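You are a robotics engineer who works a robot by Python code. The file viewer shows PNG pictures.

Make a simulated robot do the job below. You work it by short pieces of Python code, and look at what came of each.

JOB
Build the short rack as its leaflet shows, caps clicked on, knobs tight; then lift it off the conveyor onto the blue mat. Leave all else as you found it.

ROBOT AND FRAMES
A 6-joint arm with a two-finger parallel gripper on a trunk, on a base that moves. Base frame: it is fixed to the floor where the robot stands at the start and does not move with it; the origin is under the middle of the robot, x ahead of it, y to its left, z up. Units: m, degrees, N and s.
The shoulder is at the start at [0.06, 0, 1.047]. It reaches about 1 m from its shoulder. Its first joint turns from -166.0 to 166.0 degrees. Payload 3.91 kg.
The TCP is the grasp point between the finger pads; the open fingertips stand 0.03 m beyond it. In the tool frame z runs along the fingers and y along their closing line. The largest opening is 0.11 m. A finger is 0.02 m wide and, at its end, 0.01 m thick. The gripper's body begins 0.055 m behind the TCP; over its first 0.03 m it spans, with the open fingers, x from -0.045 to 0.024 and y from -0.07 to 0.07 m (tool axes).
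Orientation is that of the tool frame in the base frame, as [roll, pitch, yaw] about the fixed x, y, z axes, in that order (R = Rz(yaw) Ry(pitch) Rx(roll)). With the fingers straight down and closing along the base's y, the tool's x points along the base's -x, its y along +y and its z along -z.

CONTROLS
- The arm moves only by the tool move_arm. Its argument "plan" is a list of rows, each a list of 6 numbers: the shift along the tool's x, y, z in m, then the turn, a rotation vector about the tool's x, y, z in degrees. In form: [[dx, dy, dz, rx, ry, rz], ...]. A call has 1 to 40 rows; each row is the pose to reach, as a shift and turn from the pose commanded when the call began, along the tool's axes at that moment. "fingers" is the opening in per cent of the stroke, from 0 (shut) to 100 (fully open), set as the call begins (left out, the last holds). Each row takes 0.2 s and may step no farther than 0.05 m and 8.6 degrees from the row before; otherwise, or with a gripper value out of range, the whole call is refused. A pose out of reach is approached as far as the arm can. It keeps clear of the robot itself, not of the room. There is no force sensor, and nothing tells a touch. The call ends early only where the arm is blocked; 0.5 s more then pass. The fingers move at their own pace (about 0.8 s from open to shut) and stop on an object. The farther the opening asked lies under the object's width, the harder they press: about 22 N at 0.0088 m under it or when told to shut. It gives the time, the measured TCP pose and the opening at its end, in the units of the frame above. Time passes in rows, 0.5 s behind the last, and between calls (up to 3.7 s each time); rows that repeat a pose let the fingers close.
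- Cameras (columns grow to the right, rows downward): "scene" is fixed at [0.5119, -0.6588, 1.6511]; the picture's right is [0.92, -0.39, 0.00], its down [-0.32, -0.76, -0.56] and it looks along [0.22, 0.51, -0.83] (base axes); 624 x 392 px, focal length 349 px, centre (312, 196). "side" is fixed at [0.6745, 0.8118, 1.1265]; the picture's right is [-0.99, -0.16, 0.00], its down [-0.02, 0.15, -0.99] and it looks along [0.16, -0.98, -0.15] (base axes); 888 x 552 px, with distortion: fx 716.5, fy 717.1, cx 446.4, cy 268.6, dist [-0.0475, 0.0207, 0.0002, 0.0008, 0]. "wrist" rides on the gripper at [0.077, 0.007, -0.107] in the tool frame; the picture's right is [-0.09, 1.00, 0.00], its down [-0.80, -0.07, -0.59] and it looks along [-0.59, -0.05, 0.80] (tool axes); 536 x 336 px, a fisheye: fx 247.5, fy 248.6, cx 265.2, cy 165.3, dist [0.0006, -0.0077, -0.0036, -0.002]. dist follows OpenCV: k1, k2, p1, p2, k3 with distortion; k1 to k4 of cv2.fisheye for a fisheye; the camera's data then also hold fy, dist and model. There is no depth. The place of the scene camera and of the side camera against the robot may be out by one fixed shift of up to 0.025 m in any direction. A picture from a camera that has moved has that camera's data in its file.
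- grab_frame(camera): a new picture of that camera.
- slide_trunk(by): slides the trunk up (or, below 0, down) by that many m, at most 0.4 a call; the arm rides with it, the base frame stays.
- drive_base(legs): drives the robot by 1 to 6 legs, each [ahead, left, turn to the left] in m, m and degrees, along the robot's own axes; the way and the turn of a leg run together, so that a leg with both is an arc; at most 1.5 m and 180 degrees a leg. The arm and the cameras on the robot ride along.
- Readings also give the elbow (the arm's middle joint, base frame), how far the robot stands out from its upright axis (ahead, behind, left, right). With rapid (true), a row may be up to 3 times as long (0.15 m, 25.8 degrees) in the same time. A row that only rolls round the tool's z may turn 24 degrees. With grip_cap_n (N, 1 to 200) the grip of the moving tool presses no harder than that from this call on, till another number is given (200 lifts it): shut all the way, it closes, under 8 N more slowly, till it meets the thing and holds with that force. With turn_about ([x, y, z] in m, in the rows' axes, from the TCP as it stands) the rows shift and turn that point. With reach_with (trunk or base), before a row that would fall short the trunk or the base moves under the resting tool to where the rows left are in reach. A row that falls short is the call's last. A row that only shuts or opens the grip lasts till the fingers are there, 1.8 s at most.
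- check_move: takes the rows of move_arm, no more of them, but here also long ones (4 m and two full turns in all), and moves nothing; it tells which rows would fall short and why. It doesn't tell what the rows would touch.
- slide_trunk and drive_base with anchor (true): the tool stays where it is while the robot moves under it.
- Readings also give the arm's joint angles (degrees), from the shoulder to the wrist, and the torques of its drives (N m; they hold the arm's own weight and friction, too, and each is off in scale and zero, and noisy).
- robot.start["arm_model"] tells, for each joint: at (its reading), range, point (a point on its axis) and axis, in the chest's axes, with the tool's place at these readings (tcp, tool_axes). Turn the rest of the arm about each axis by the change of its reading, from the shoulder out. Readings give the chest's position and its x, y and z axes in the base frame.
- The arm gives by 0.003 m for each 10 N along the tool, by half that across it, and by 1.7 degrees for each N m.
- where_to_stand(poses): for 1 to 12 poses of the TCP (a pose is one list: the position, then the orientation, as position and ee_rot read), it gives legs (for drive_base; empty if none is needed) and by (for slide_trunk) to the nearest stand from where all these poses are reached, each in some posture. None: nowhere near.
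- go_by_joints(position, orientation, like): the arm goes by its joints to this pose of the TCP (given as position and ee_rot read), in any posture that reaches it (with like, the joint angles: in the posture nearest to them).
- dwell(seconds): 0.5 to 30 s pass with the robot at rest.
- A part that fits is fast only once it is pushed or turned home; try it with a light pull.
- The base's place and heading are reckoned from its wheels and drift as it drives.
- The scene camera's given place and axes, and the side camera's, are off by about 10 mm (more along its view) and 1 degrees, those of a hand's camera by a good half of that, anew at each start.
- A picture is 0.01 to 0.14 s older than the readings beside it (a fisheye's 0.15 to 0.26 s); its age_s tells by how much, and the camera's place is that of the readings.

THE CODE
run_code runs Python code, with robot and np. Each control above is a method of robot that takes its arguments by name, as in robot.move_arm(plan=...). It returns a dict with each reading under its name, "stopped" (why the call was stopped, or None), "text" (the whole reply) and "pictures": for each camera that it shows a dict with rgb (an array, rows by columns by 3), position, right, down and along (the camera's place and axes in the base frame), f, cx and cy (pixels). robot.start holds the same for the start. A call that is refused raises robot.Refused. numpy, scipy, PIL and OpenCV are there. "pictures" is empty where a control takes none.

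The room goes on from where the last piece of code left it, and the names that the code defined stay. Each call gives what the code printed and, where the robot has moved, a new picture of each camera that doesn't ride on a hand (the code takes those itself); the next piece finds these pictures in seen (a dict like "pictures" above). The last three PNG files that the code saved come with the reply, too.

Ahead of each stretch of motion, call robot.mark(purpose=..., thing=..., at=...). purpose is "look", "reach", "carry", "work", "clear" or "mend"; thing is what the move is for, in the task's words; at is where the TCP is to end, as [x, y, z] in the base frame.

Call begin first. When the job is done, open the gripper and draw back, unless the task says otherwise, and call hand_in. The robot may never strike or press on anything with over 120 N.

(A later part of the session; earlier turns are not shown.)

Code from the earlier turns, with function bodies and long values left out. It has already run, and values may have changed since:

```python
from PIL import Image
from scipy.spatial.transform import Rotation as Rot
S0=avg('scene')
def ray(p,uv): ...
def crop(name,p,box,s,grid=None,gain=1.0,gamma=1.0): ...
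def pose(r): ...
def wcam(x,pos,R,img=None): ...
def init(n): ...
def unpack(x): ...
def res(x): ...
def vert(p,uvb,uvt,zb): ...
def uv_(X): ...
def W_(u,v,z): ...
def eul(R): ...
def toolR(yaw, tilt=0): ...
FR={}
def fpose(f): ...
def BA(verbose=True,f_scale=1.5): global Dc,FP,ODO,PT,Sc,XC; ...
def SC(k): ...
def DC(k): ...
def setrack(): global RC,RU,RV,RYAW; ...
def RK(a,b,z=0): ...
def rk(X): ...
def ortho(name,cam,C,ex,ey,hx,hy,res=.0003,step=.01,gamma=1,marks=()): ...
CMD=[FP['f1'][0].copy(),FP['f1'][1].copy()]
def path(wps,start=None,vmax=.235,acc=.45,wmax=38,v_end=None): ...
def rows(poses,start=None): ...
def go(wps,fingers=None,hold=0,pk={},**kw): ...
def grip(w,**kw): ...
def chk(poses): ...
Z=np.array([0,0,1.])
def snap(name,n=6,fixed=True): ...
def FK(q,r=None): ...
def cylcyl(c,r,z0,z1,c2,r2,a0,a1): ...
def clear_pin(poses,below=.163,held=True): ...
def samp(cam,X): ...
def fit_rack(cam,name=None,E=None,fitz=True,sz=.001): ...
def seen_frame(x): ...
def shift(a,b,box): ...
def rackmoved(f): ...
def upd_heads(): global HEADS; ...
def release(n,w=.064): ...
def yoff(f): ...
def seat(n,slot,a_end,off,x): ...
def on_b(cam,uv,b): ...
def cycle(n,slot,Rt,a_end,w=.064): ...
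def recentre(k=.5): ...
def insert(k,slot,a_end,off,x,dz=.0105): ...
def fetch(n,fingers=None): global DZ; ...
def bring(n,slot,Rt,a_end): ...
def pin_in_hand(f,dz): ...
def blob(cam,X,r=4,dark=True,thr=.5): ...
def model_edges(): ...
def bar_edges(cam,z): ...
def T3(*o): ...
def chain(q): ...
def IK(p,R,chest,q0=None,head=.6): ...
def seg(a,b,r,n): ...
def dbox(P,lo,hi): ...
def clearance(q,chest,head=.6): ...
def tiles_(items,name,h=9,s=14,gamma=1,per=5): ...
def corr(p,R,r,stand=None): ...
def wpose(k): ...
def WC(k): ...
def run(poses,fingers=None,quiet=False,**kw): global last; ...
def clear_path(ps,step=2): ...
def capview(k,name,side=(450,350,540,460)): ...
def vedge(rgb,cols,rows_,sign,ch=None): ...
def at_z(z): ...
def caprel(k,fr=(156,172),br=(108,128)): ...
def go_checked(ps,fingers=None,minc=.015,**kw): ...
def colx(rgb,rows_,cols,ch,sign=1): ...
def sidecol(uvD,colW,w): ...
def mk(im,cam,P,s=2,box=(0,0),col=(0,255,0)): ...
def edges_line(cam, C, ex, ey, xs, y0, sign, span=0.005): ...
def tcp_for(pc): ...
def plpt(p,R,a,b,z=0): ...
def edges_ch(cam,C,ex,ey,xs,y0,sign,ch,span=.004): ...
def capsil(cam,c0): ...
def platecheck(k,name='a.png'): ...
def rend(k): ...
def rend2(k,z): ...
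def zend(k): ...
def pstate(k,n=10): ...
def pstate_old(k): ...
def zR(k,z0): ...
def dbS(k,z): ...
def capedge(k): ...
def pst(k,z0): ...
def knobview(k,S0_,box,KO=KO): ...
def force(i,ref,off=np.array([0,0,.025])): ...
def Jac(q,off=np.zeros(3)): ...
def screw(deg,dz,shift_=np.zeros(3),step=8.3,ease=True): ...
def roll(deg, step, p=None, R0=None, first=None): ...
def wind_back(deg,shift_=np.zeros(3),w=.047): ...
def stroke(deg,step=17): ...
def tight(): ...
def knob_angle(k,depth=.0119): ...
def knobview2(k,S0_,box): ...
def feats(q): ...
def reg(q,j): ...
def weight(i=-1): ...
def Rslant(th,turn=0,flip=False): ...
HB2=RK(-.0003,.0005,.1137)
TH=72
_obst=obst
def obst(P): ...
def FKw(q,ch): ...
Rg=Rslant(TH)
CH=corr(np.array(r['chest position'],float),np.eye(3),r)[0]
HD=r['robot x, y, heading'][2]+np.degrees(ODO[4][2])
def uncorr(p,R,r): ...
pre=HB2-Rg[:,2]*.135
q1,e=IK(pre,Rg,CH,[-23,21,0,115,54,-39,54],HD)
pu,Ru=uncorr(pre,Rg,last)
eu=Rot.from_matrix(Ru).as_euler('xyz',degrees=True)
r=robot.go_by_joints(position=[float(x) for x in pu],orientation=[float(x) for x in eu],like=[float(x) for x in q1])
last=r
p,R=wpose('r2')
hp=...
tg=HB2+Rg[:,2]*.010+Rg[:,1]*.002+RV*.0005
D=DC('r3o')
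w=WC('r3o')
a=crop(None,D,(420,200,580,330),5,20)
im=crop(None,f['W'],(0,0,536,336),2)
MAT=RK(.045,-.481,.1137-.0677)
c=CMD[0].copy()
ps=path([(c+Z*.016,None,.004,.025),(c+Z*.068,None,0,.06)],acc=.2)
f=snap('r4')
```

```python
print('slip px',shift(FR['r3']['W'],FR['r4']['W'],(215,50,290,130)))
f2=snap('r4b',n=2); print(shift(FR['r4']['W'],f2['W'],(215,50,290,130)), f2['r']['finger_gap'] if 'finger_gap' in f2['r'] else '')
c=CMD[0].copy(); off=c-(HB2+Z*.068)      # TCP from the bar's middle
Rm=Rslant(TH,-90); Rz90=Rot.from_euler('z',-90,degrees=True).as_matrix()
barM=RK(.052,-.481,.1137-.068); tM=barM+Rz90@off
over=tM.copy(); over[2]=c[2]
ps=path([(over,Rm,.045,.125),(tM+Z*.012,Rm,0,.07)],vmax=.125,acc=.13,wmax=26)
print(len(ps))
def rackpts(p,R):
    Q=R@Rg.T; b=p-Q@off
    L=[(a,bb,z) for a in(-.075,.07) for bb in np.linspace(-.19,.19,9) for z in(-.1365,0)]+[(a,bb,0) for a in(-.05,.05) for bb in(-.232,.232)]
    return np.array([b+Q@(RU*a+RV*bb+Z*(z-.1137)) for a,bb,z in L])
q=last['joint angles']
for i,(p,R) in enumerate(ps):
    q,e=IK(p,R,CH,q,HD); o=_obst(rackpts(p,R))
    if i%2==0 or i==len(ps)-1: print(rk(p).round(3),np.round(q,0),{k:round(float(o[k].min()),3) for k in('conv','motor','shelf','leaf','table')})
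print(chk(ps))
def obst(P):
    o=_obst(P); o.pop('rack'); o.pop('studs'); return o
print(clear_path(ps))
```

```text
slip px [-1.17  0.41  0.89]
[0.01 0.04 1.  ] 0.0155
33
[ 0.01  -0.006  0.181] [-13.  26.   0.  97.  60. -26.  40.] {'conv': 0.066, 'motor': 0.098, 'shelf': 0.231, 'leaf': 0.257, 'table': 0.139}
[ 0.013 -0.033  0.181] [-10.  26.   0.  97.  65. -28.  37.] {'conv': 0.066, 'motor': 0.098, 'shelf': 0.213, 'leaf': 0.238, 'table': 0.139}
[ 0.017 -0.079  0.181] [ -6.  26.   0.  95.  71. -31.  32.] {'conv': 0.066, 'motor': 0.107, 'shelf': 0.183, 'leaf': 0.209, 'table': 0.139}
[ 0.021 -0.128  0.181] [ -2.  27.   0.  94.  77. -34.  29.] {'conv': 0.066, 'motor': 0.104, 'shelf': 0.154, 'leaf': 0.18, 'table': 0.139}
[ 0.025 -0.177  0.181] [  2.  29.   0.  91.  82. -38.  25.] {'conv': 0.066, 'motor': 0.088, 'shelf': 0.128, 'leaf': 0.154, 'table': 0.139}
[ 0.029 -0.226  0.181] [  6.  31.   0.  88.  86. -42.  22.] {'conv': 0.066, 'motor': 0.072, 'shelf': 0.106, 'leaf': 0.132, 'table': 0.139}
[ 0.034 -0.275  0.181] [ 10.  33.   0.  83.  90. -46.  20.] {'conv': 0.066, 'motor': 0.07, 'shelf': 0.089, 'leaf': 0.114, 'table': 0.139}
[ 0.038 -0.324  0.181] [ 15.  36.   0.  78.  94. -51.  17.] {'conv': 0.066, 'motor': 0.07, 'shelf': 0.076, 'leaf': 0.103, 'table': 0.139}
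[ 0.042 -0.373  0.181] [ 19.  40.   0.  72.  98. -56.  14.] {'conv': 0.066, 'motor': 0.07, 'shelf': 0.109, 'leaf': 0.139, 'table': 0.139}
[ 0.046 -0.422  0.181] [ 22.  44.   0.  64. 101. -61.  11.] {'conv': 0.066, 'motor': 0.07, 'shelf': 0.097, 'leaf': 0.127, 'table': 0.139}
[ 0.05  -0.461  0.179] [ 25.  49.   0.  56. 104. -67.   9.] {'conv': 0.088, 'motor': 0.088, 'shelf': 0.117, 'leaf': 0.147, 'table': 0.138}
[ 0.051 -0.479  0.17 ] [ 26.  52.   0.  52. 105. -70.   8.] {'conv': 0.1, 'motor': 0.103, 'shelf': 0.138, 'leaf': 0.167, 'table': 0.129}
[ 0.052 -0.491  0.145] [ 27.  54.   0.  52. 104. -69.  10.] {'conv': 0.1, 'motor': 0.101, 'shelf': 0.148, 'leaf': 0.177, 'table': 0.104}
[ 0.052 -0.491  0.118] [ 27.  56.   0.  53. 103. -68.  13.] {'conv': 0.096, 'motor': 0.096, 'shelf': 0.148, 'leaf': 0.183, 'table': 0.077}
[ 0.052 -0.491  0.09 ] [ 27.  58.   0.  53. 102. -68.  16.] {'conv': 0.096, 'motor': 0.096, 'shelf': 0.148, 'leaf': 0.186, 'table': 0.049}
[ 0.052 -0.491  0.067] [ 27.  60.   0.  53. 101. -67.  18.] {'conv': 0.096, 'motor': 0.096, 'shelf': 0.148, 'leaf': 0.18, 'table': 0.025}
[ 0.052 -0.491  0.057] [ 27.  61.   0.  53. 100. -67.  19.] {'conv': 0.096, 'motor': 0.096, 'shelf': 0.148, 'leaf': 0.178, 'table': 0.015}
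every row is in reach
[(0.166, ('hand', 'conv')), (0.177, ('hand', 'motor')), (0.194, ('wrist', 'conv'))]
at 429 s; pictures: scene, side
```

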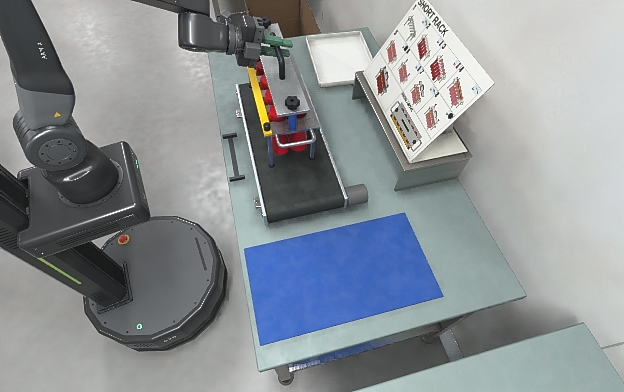

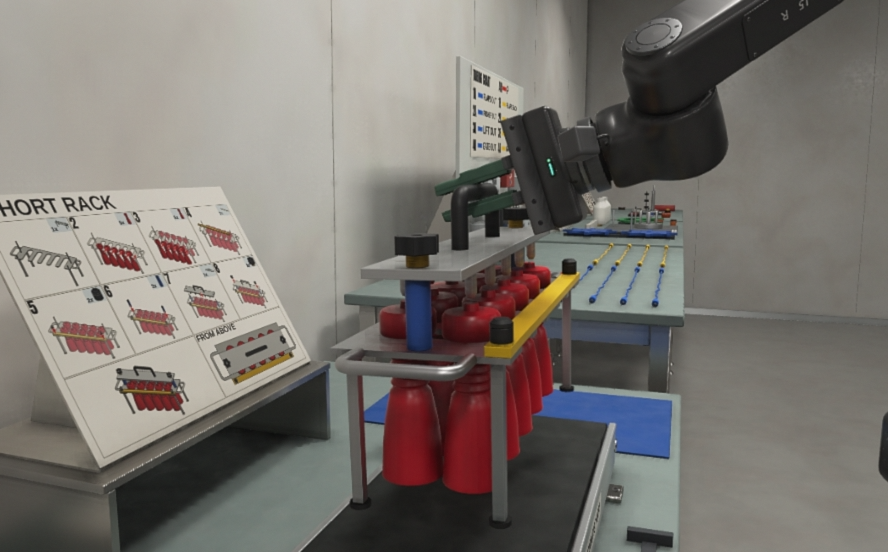

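```python
robot.mark(purpose='carry',thing='rack',at=tM.tolist())
run(ps)
f=snap('r5'); print('slip px',shift(FR['r4']['W'],FR['r5']['W'],(215,50,290,130)))
Image.fromarray(np.hstack([crop(None,FR[k]['W'],(100,30,380,240),3) for k in('r4','r5')])).save('a.png')
crop('b.png',f['S'],(230,170,460,350),5,20); crop('c.png',f['D'],(330,280,720,480),3,20);
```

```text
t 436.5 n 33 rk [ 0.0528 -0.4941  0.0527] err mm [-0.2 -2.9 -3.8] deg [ 0.41  0.03 -0.4 ] gap 0.0155 q [27.2, 60.7, 0.0, 54.1, 100.3, -67.3, 20.1] tq [-1.83, -72.62, -0.45, -21.82, -7.61, -2.53, 0.03] trunk 0.078
slip px [ 0.18 -0.36  0.8 ]
at 437 s; pictures: scene, side, a.png, b.png, c.png
```

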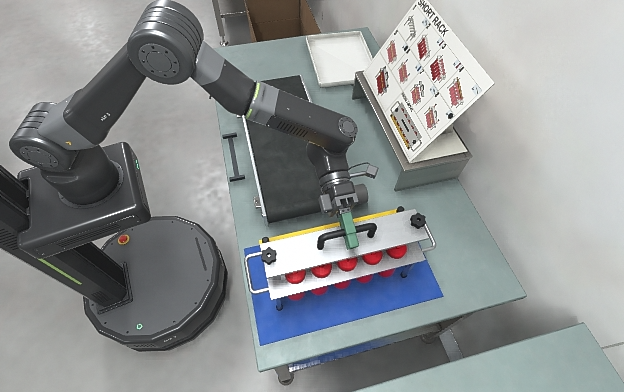

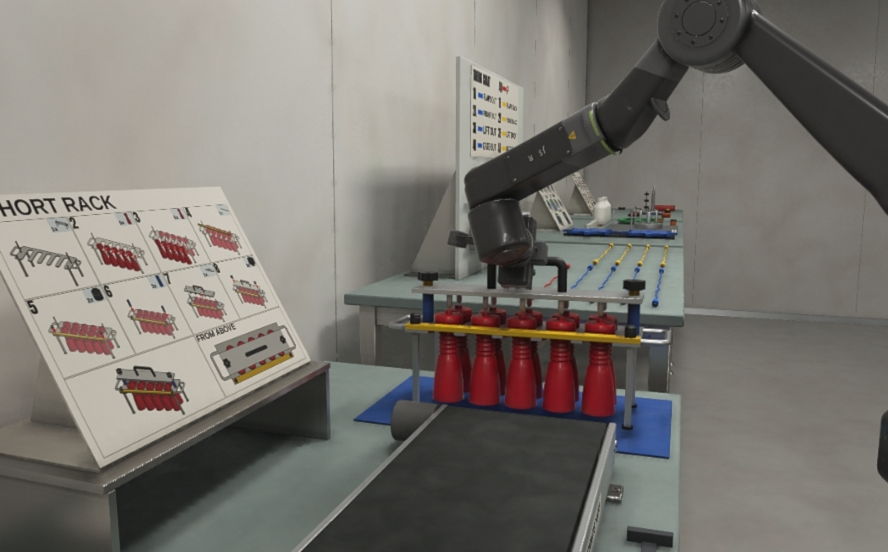

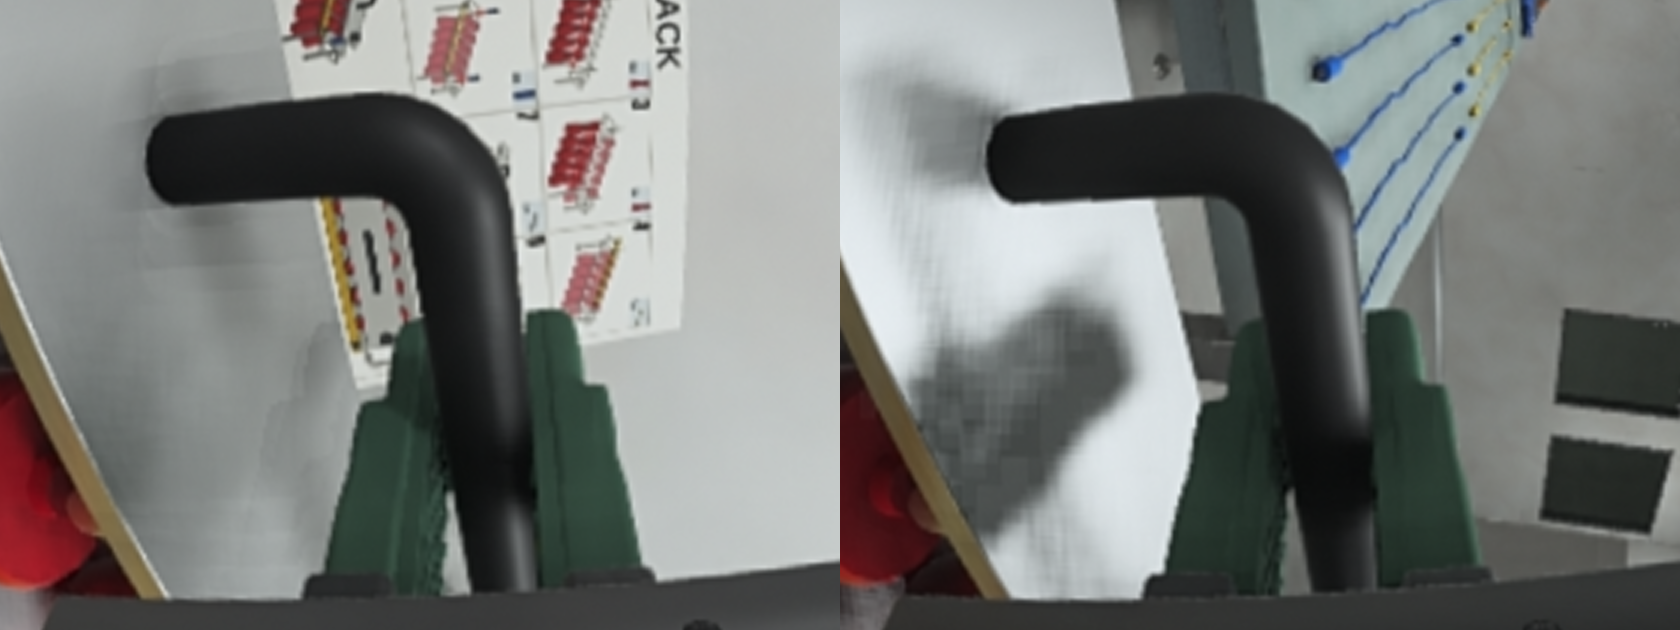

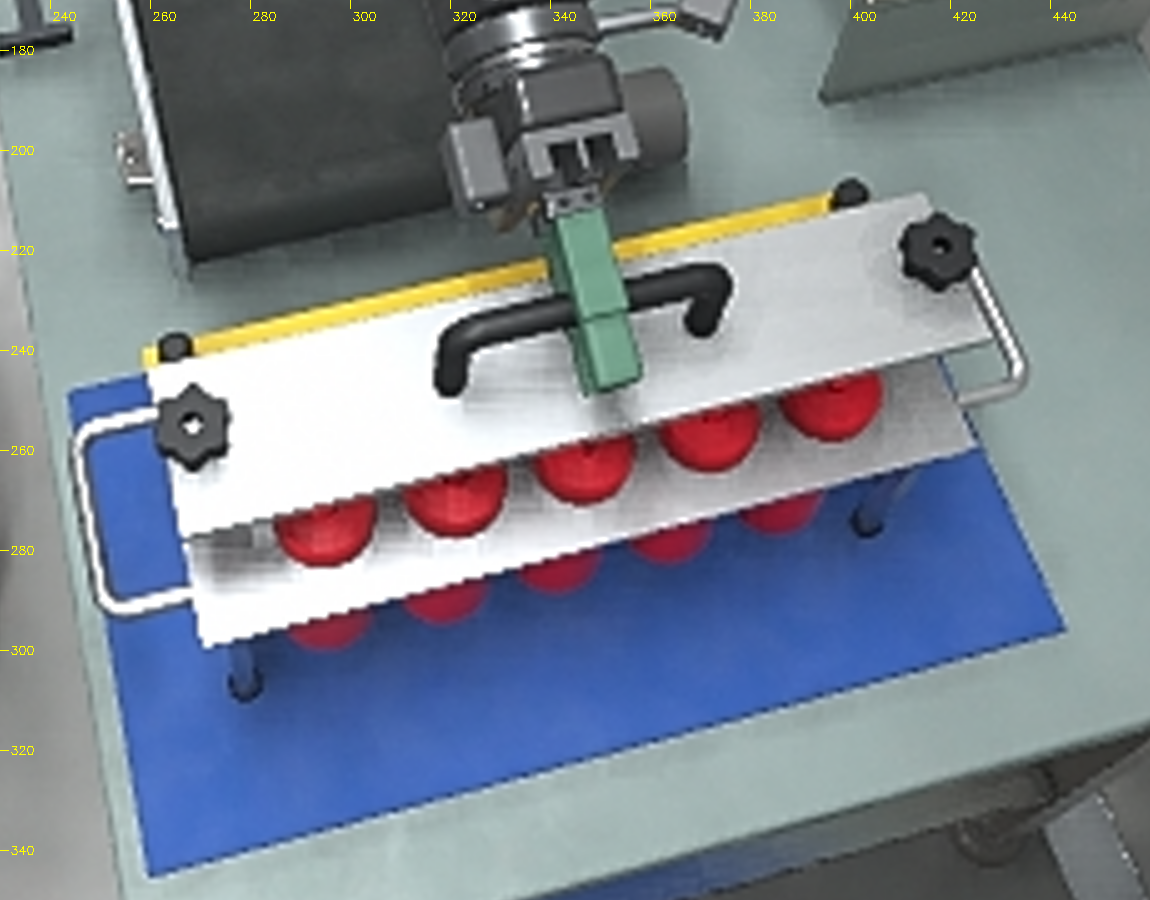

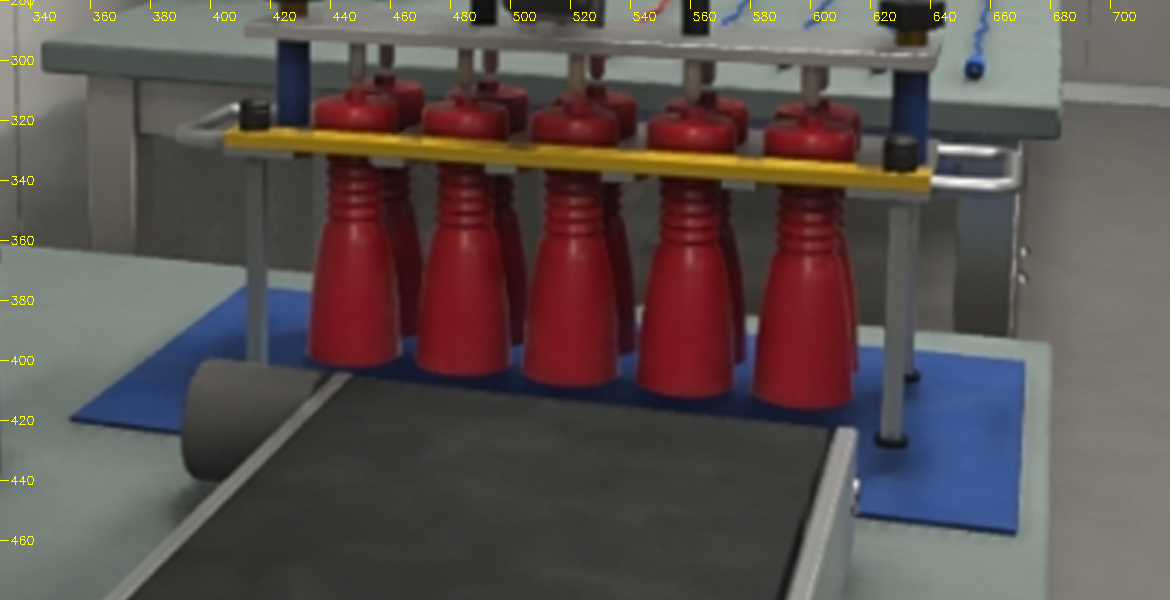

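```python
S=SC('r5'); D=DC('r5')
def tri2(c1,u1,c2,u2):
    d1=ray(c1,u1)[0]; d2=ray(c2,u2)[0]; A=np.c_[d1,-d2]; t=np.linalg.lstsq(A,c2['position']-c1['position'],rcond=None)[0]
    a=c1['position']+t[0]*d1; b=c2['position']+t[1]*d2; return rk((a+b)/2),np.linalg.norm(a-b).round(4)
print('foot',tri2(S,(279,306.7),D,(633.3,405.6)))
print('knob near',tri2(S,(268.6,255.3),D,(635.5,279.6)),'knob far',tri2(S,(417.8,219.6),D,(427.5,272.5)))
go([(CMD[0]-Z*.006,None,.001,.02),(CMD[0]-Z*.0115,None,0,.012)],pk=dict(acc=.1))
f=snap('r6'); print(force(-1,[-2],off=np.zeros(3)))
Image.fromarray(np.hstack([crop(None,DC(k),(600,270,680,450),5,20) for k in('r5','r6')])).save('a.png')
```

```text
foot (array([-0.1295, -0.5368, -0.1951]), np.float64(0.0028))
knob near (array([-0.1271, -0.4881,  0.0303]), np.float64(0.0026)) knob far (array([ 0.2236, -0.4833,  0.0253]), np.float64(0.0009))
t 438.1 n 4 rk [ 0.0516 -0.4931  0.0491] err mm [-1.2 -1.8  4.1] deg [ 0.07 -0.21 -0.1 ] gap 0.0155 q [27.1, 61.3, 0.0, 54.3, 99.7, -67.0, 21.1] tq [-3.24, -59.13, -0.31, -20.81, -5.86, -0.12, 0.0] trunk 0.078
('robot pushes (a,b,z) N', array([  8.2,  -3.4, -16.3]), 'Mz', np.float64(-0.11), 'res', array([-0.5 ,  2.92,  0.14, -1.57, -0.13, -0.13, -0.06]))
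at 438 s; pictures: scene, side, a.png
```

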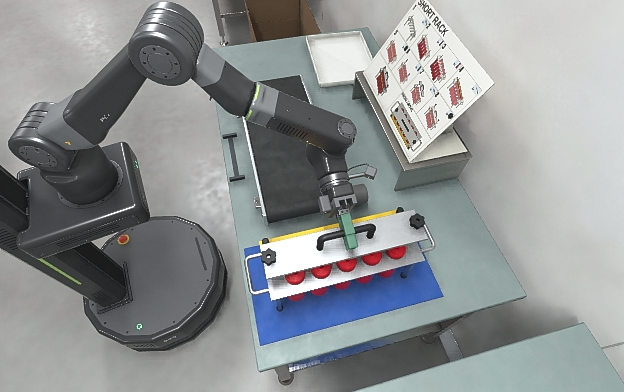

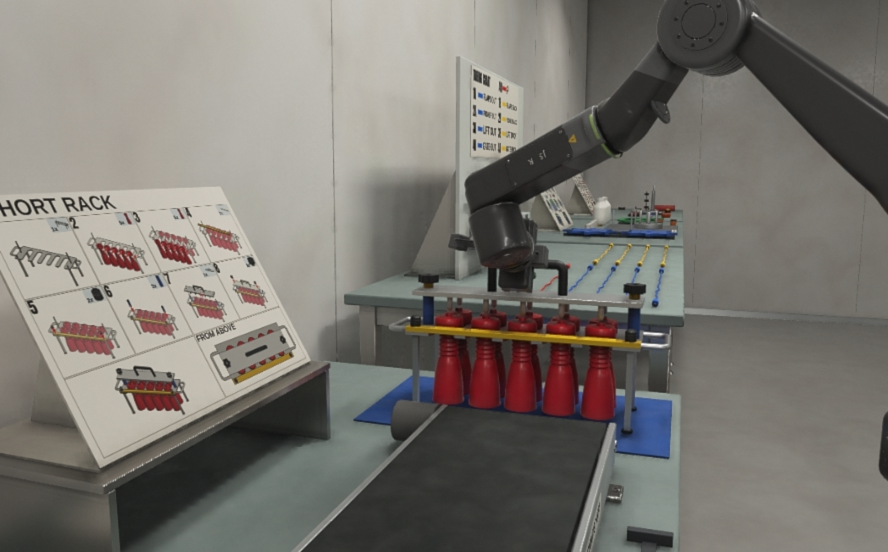

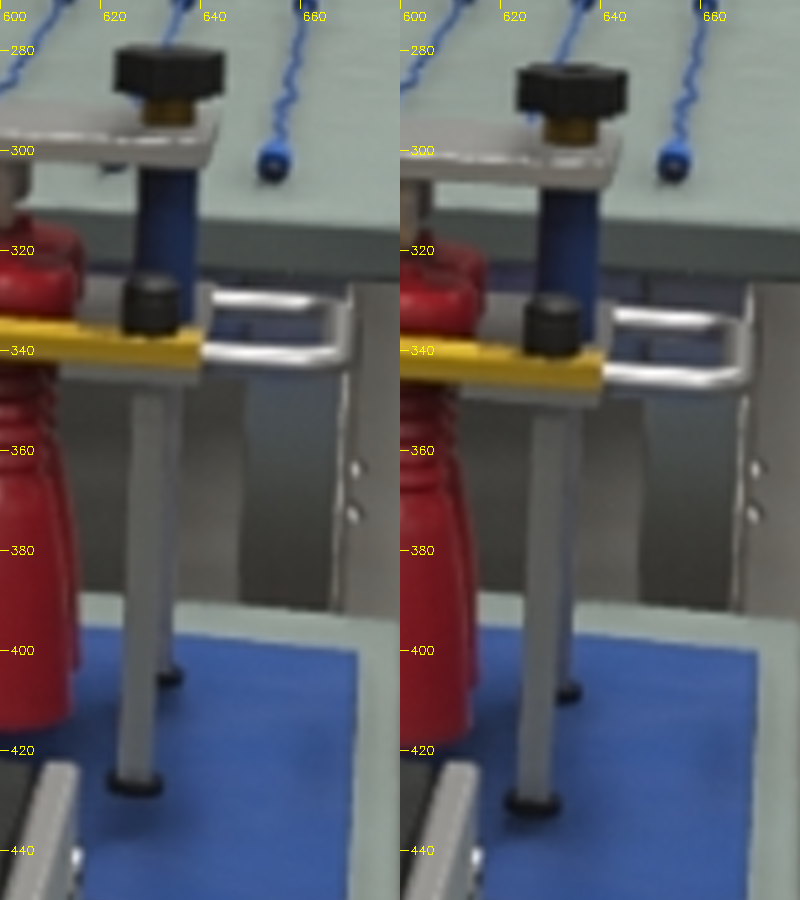

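```python
go([(CMD[0]-Z*.004-RU*.001,None,0,.012)],pk=dict(acc=.1))
f=snap('r7'); print(force(-1,[-3],off=np.zeros(3)))
for box in[(615,275,650,300),(415,268,442,290),(620,418,636,436)]:
    print(shift(FR['r5']['D'],FR['r6']['D'],box),shift(FR['r6']['D'],FR['r7']['D'],box))
S=SC('r7'); D=DC('r7')
Image.fromarray(np.hstack([crop(None,DC(k),(600,270,680,450),5,20) for k in('r6','r7')]+[crop(None,DC(k),(385,260,450,440),5,20) for k in('r6','r7')])).save('a.png')
```

```text
t 438.8 n 2 rk [ 0.0499 -0.4912  0.0463] err mm [-1.6  0.2  5.3] deg [-0.03 -0.2  -0.1 ] gap 0.0155 q [27.0, 61.5, 0.0, 54.2, 99.6, -67.1, 21.2] tq [-2.45, -49.69, -0.4, -17.31, -4.17, 0.88, 0.06] trunk 0.078
('robot pushes (a,b,z) N', array([ 10. ,  -5.7, -29.4]), 'Mz', np.float64(-0.3), 'res', array([-0.67,  3.57,  0.05, -1.66, -0.24, -0.15, -0.06]))
[0.52 3.84 0.99] [0.11 0.57 1.  ]
[0.56 1.96 0.97] [-0.02  0.22  1.  ]
[-0.41  3.71  0.89] [0.02 0.54 0.99]
at 439 s; pictures: scene, side, a.png
```

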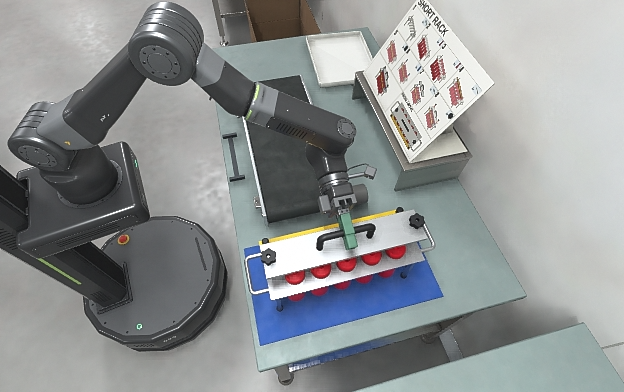

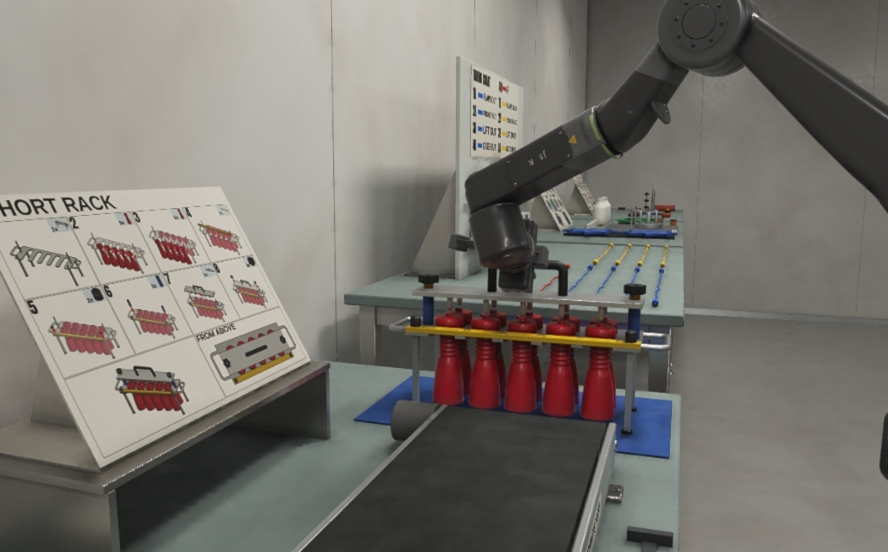

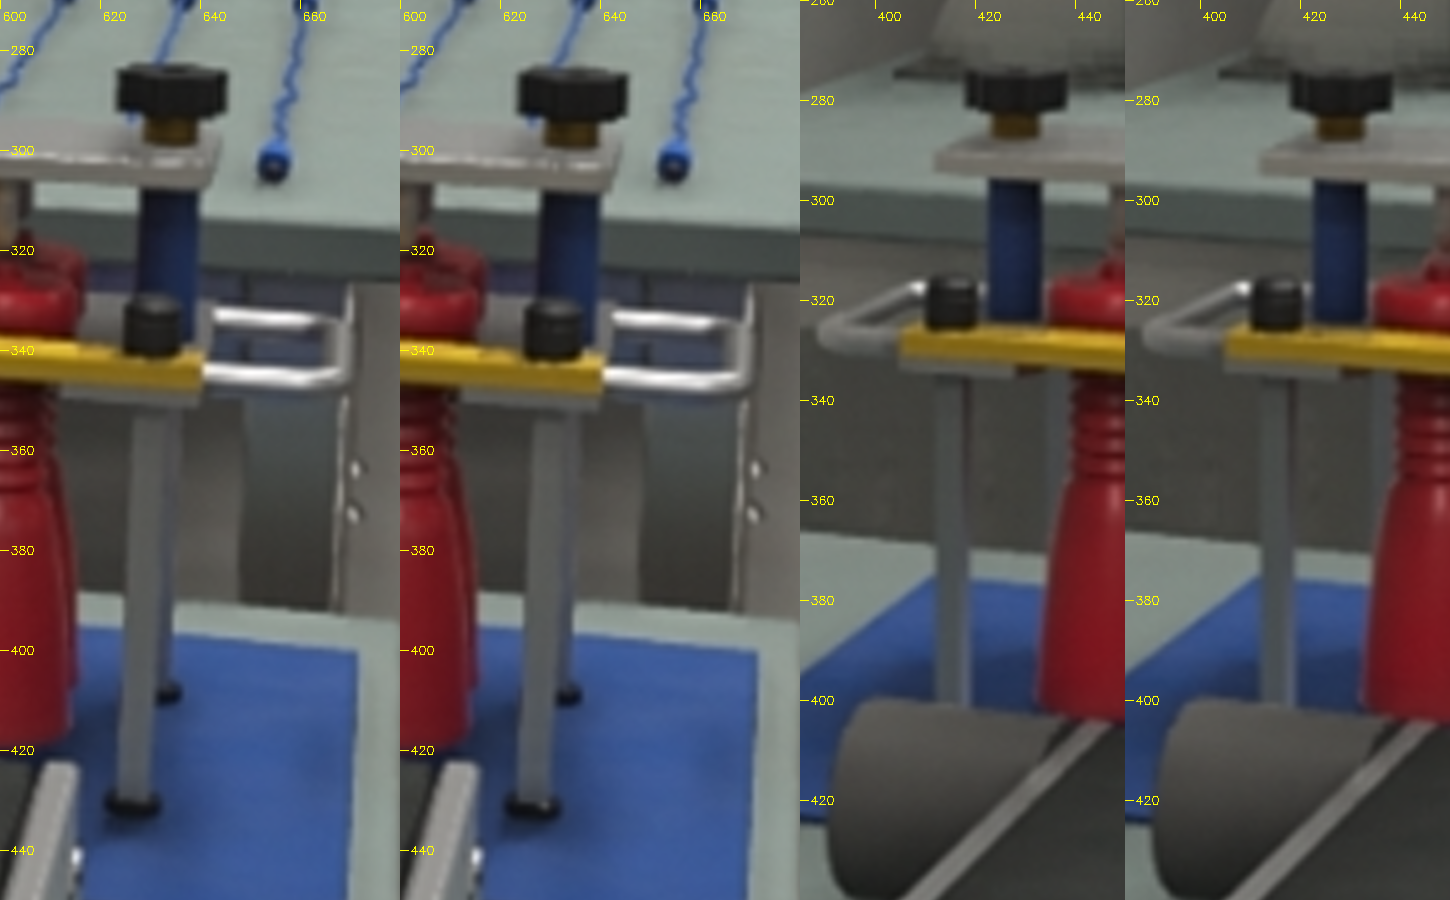

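```python
end=CMD[0]-Rm[:,2]*.15+Z*.07
robot.mark(purpose='clear',thing='rack',at=end.tolist())
grip(.036)
f=snap('r8')
for box in[(615,275,650,300),(415,268,442,290),(620,418,636,436)]: print(shift(FR['r7']['D'],FR['r8']['D'],box))
Image.fromarray(np.hstack([crop(None,FR[k]['W'],(100,30,380,240),3) for k in('r7','r8')])).save('a.png')
```

```text
t 440.5 n 1 rk [ 0.0523 -0.4915  0.0396] err mm [ 0.7 -0.5 -1.4] deg [-0.03 -0.2  -0.1 ] gap 0.0359 q [26.9, 62.2, 0.0, 53.9, 99.5, -67.1, 21.7] tq [-1.85, -40.29, -0.45, -8.46, -1.03, -0.44, 0.18] trunk 0.078
[-0.19  1.16  1.  ]
[-0.78  0.94  0.99]
[-0.14  0.96  0.96]
at 441 s; pictures: scene, side, a.png
```

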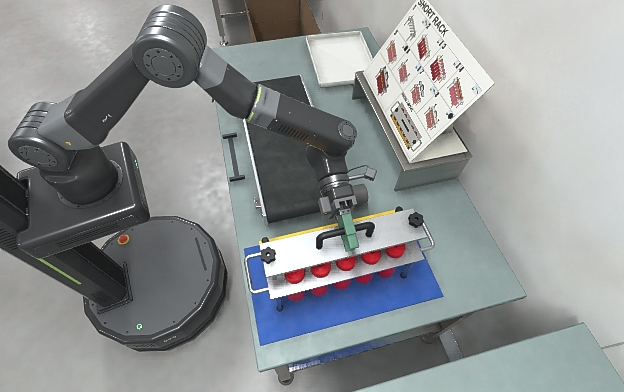

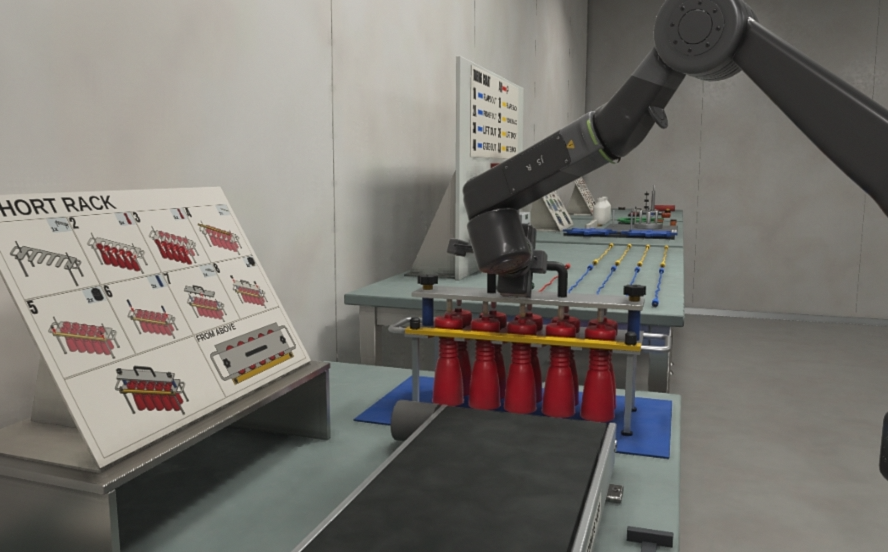

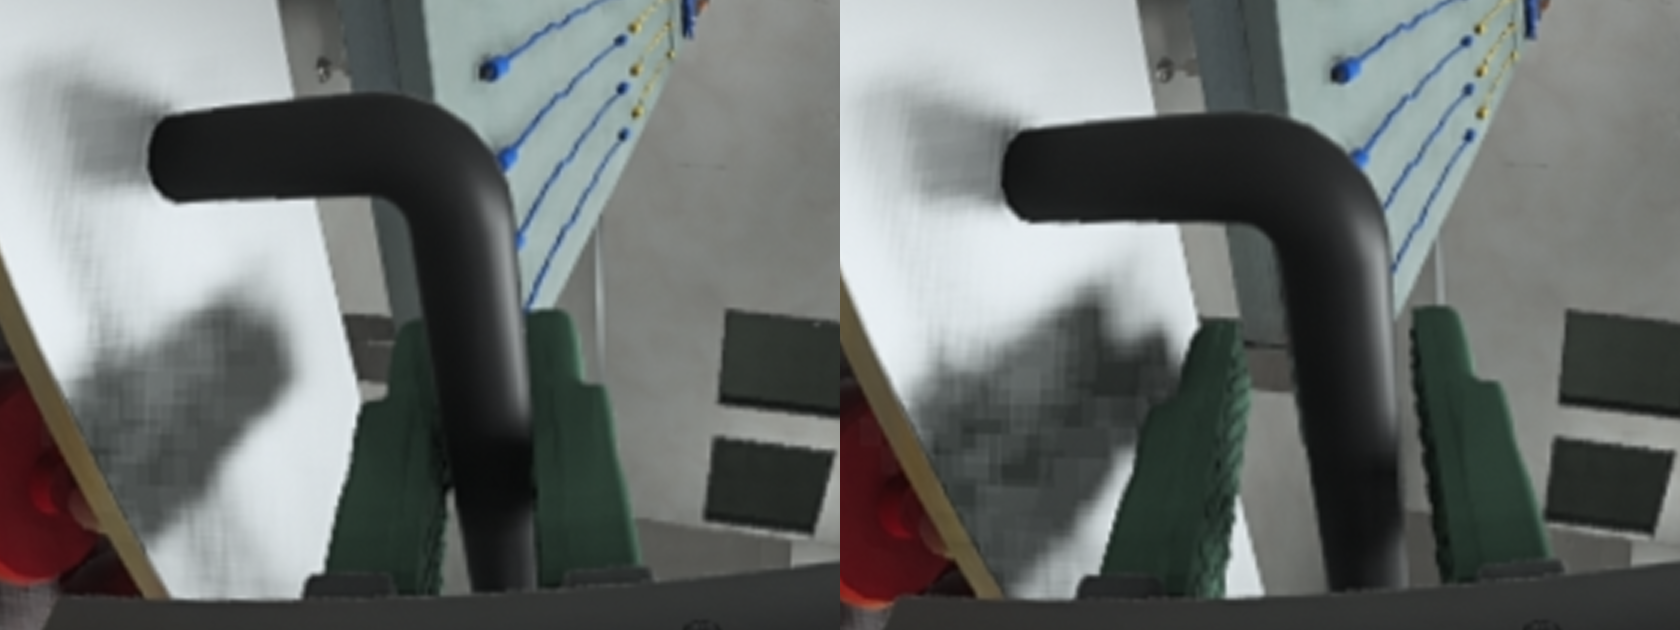

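```python
c=CMD[0].copy()
ps=path([(c-Rm[:,2]*.012+Z*.003,None,.005,.06),(c-Rm[:,2]*.10+Z*.004,None,.03,.13),(end+Z*.02,None,0,.16)])
go_checked(ps)
f=snap('z1')
for box in[(615,275,650,300),(415,268,442,290),(620,418,636,436)]: print(shift(FR['r8']['D'],f['D'],box))
crop('a.png',f['S'],(230,170,460,350),5,20); crop('b.png',f['D'],(340,240,690,470),4,20); crop('c.png',f['W'],(0,0,536,336),2);
```

```text
10 every row is in reach [(0.153, ('hand', 'conv')), (0.165, ('hand', 'motor')), (0.182, ('wrist', 'conv'))]
t 442.9 n 10 rk [ 0.0525 -0.3489  0.1782] err mm [ 0.9 -0.6  0.8] deg [-0.02 -0.1  -0.1 ] gap 0.0359 q [14.6, 48.3, 0.0, 56.7, 106.3, -80.8, 13.2] tq [-1.98, -36.28, -0.64, -9.33, -1.24, -0.23, 0.24] trunk 0.078
[ 0.02 -0.01  1.  ]
[-0.02 -0.02  1.  ]
[ 0.01 -0.    1.  ]
at 443 s; pictures: scene, side, a.png, b.png, c.png
```

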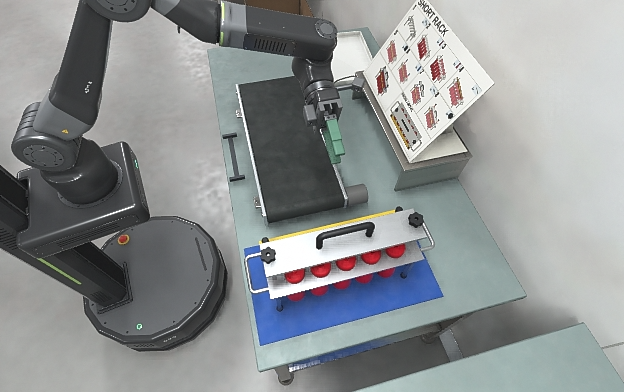

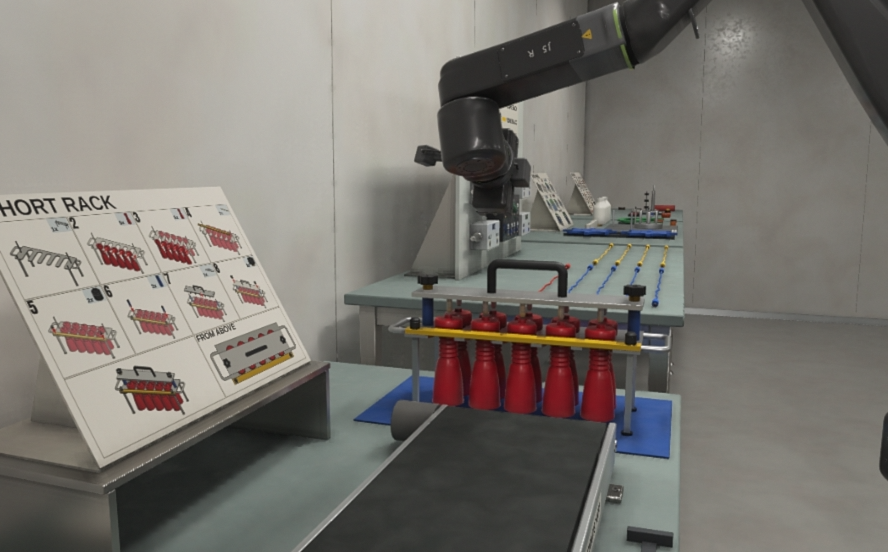

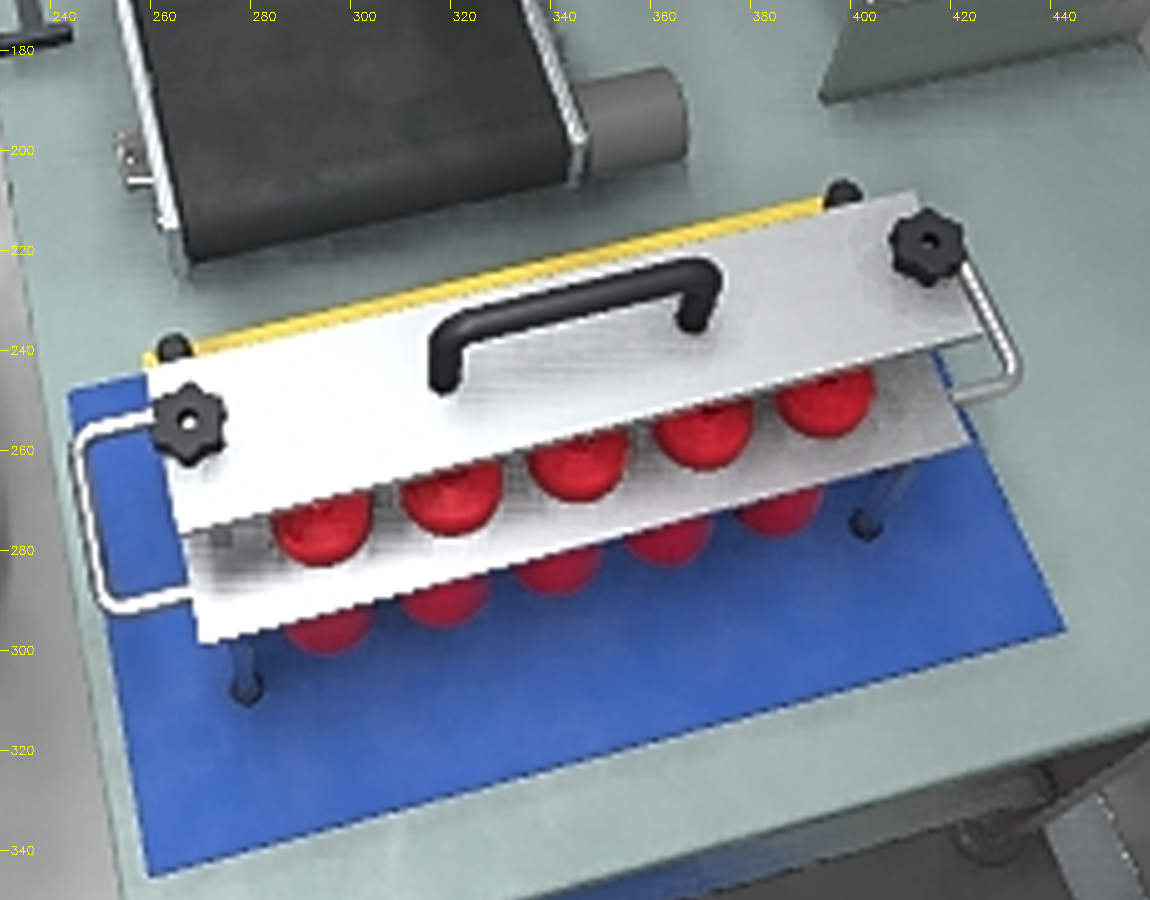

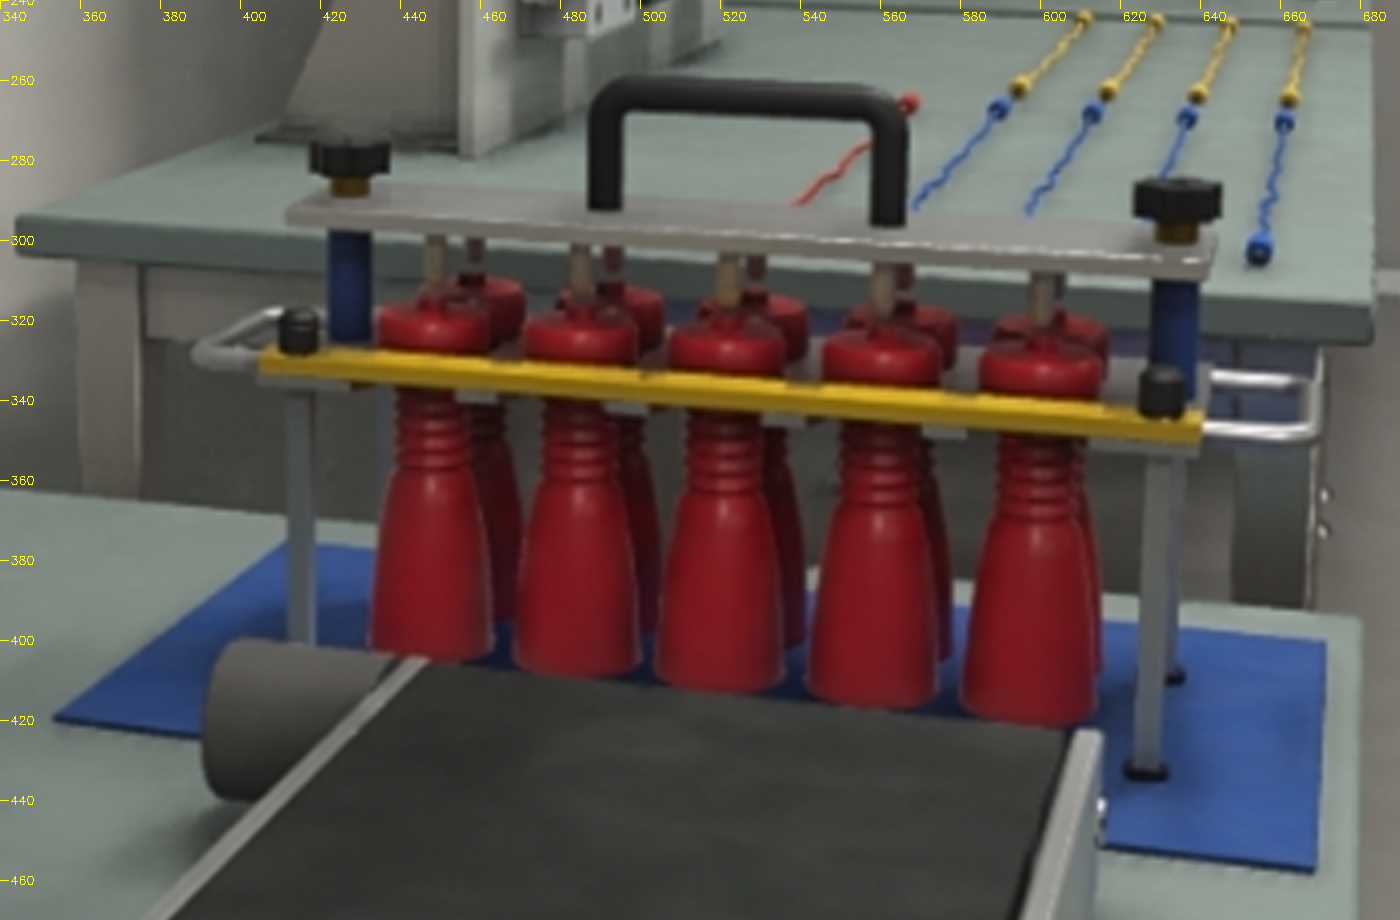

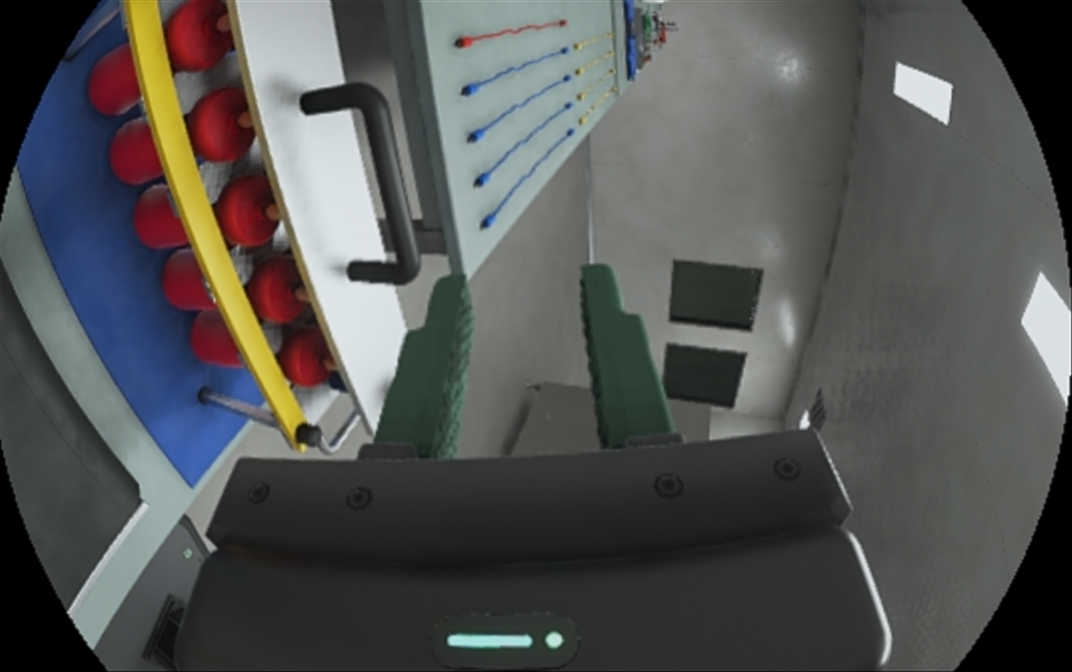

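```python
S=SC('z1')
for uv in[(279.3,308),(403,275)]:
    d=ray(S,uv)[0]; print('foot',rk(S['position']+d*((RC[2]-.202-S['position'][2])/d[2])).round(3))
Image.fromarray(np.hstack([crop(None,S0,(180,0,540,392),2),crop(None,f['S'],(180,0,540,392),2)])).save('a.png')
for nm,box in[('stand',(220,128,248,186)),('leaflet',(400,20,480,130)),('motor',(346,180,372,208)),('mat corner',(250,330,275,350))]:
    print(nm,shift(S0,f['S'],box))
print('tray',shift(S0,FR['r1']['S'],(304,28,372,88)))
```

```text
foot [-0.128 -0.538 -0.202]
foot [ 0.222 -0.535 -0.202]
stand [-0.61  0.72  0.27]
leaflet [-0.    0.03  1.  ]
motor [-0.27  0.08  0.71]
mat corner [-0.04  0.04  0.99]
tray None
at 443 s; pictures: a.png
```

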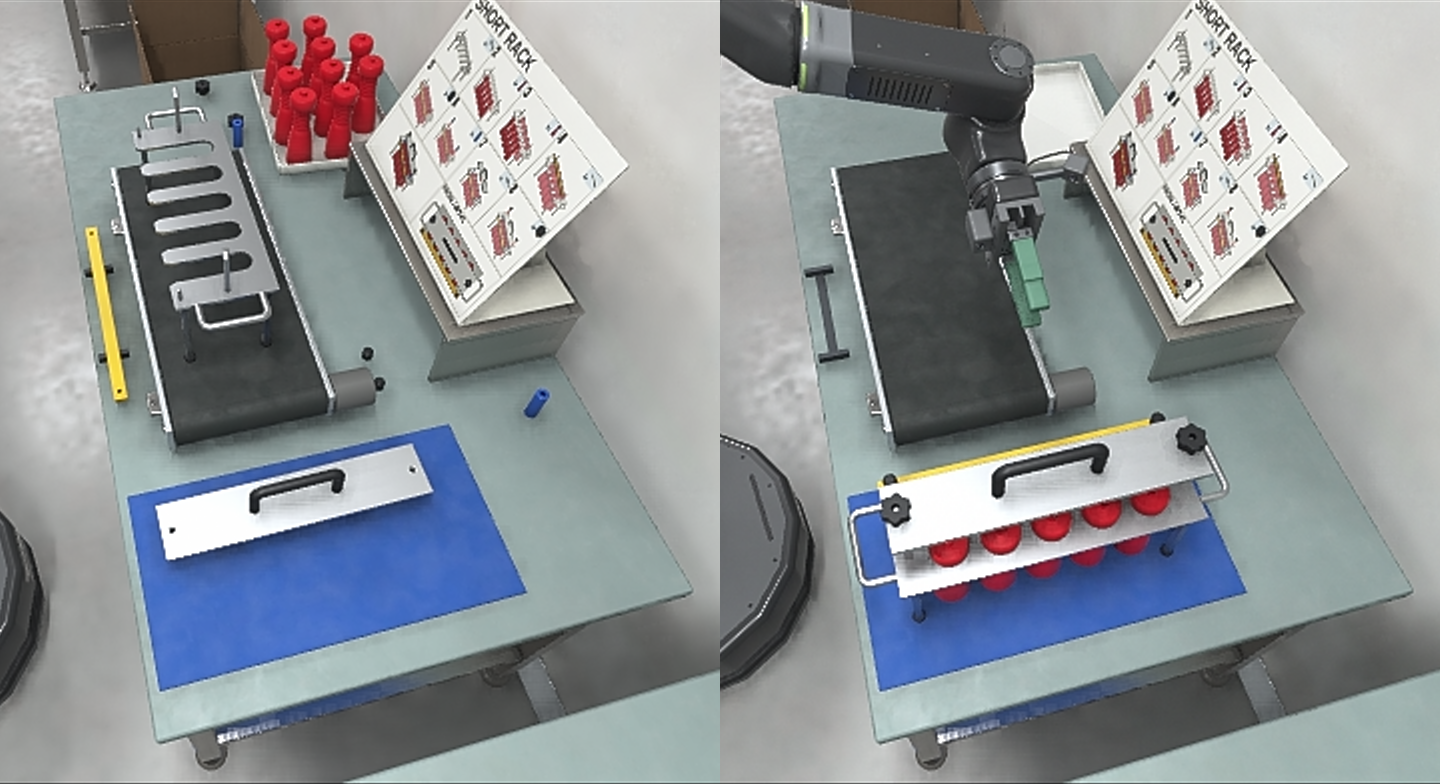

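Request:
hand_in()

```text
Handed in.
```

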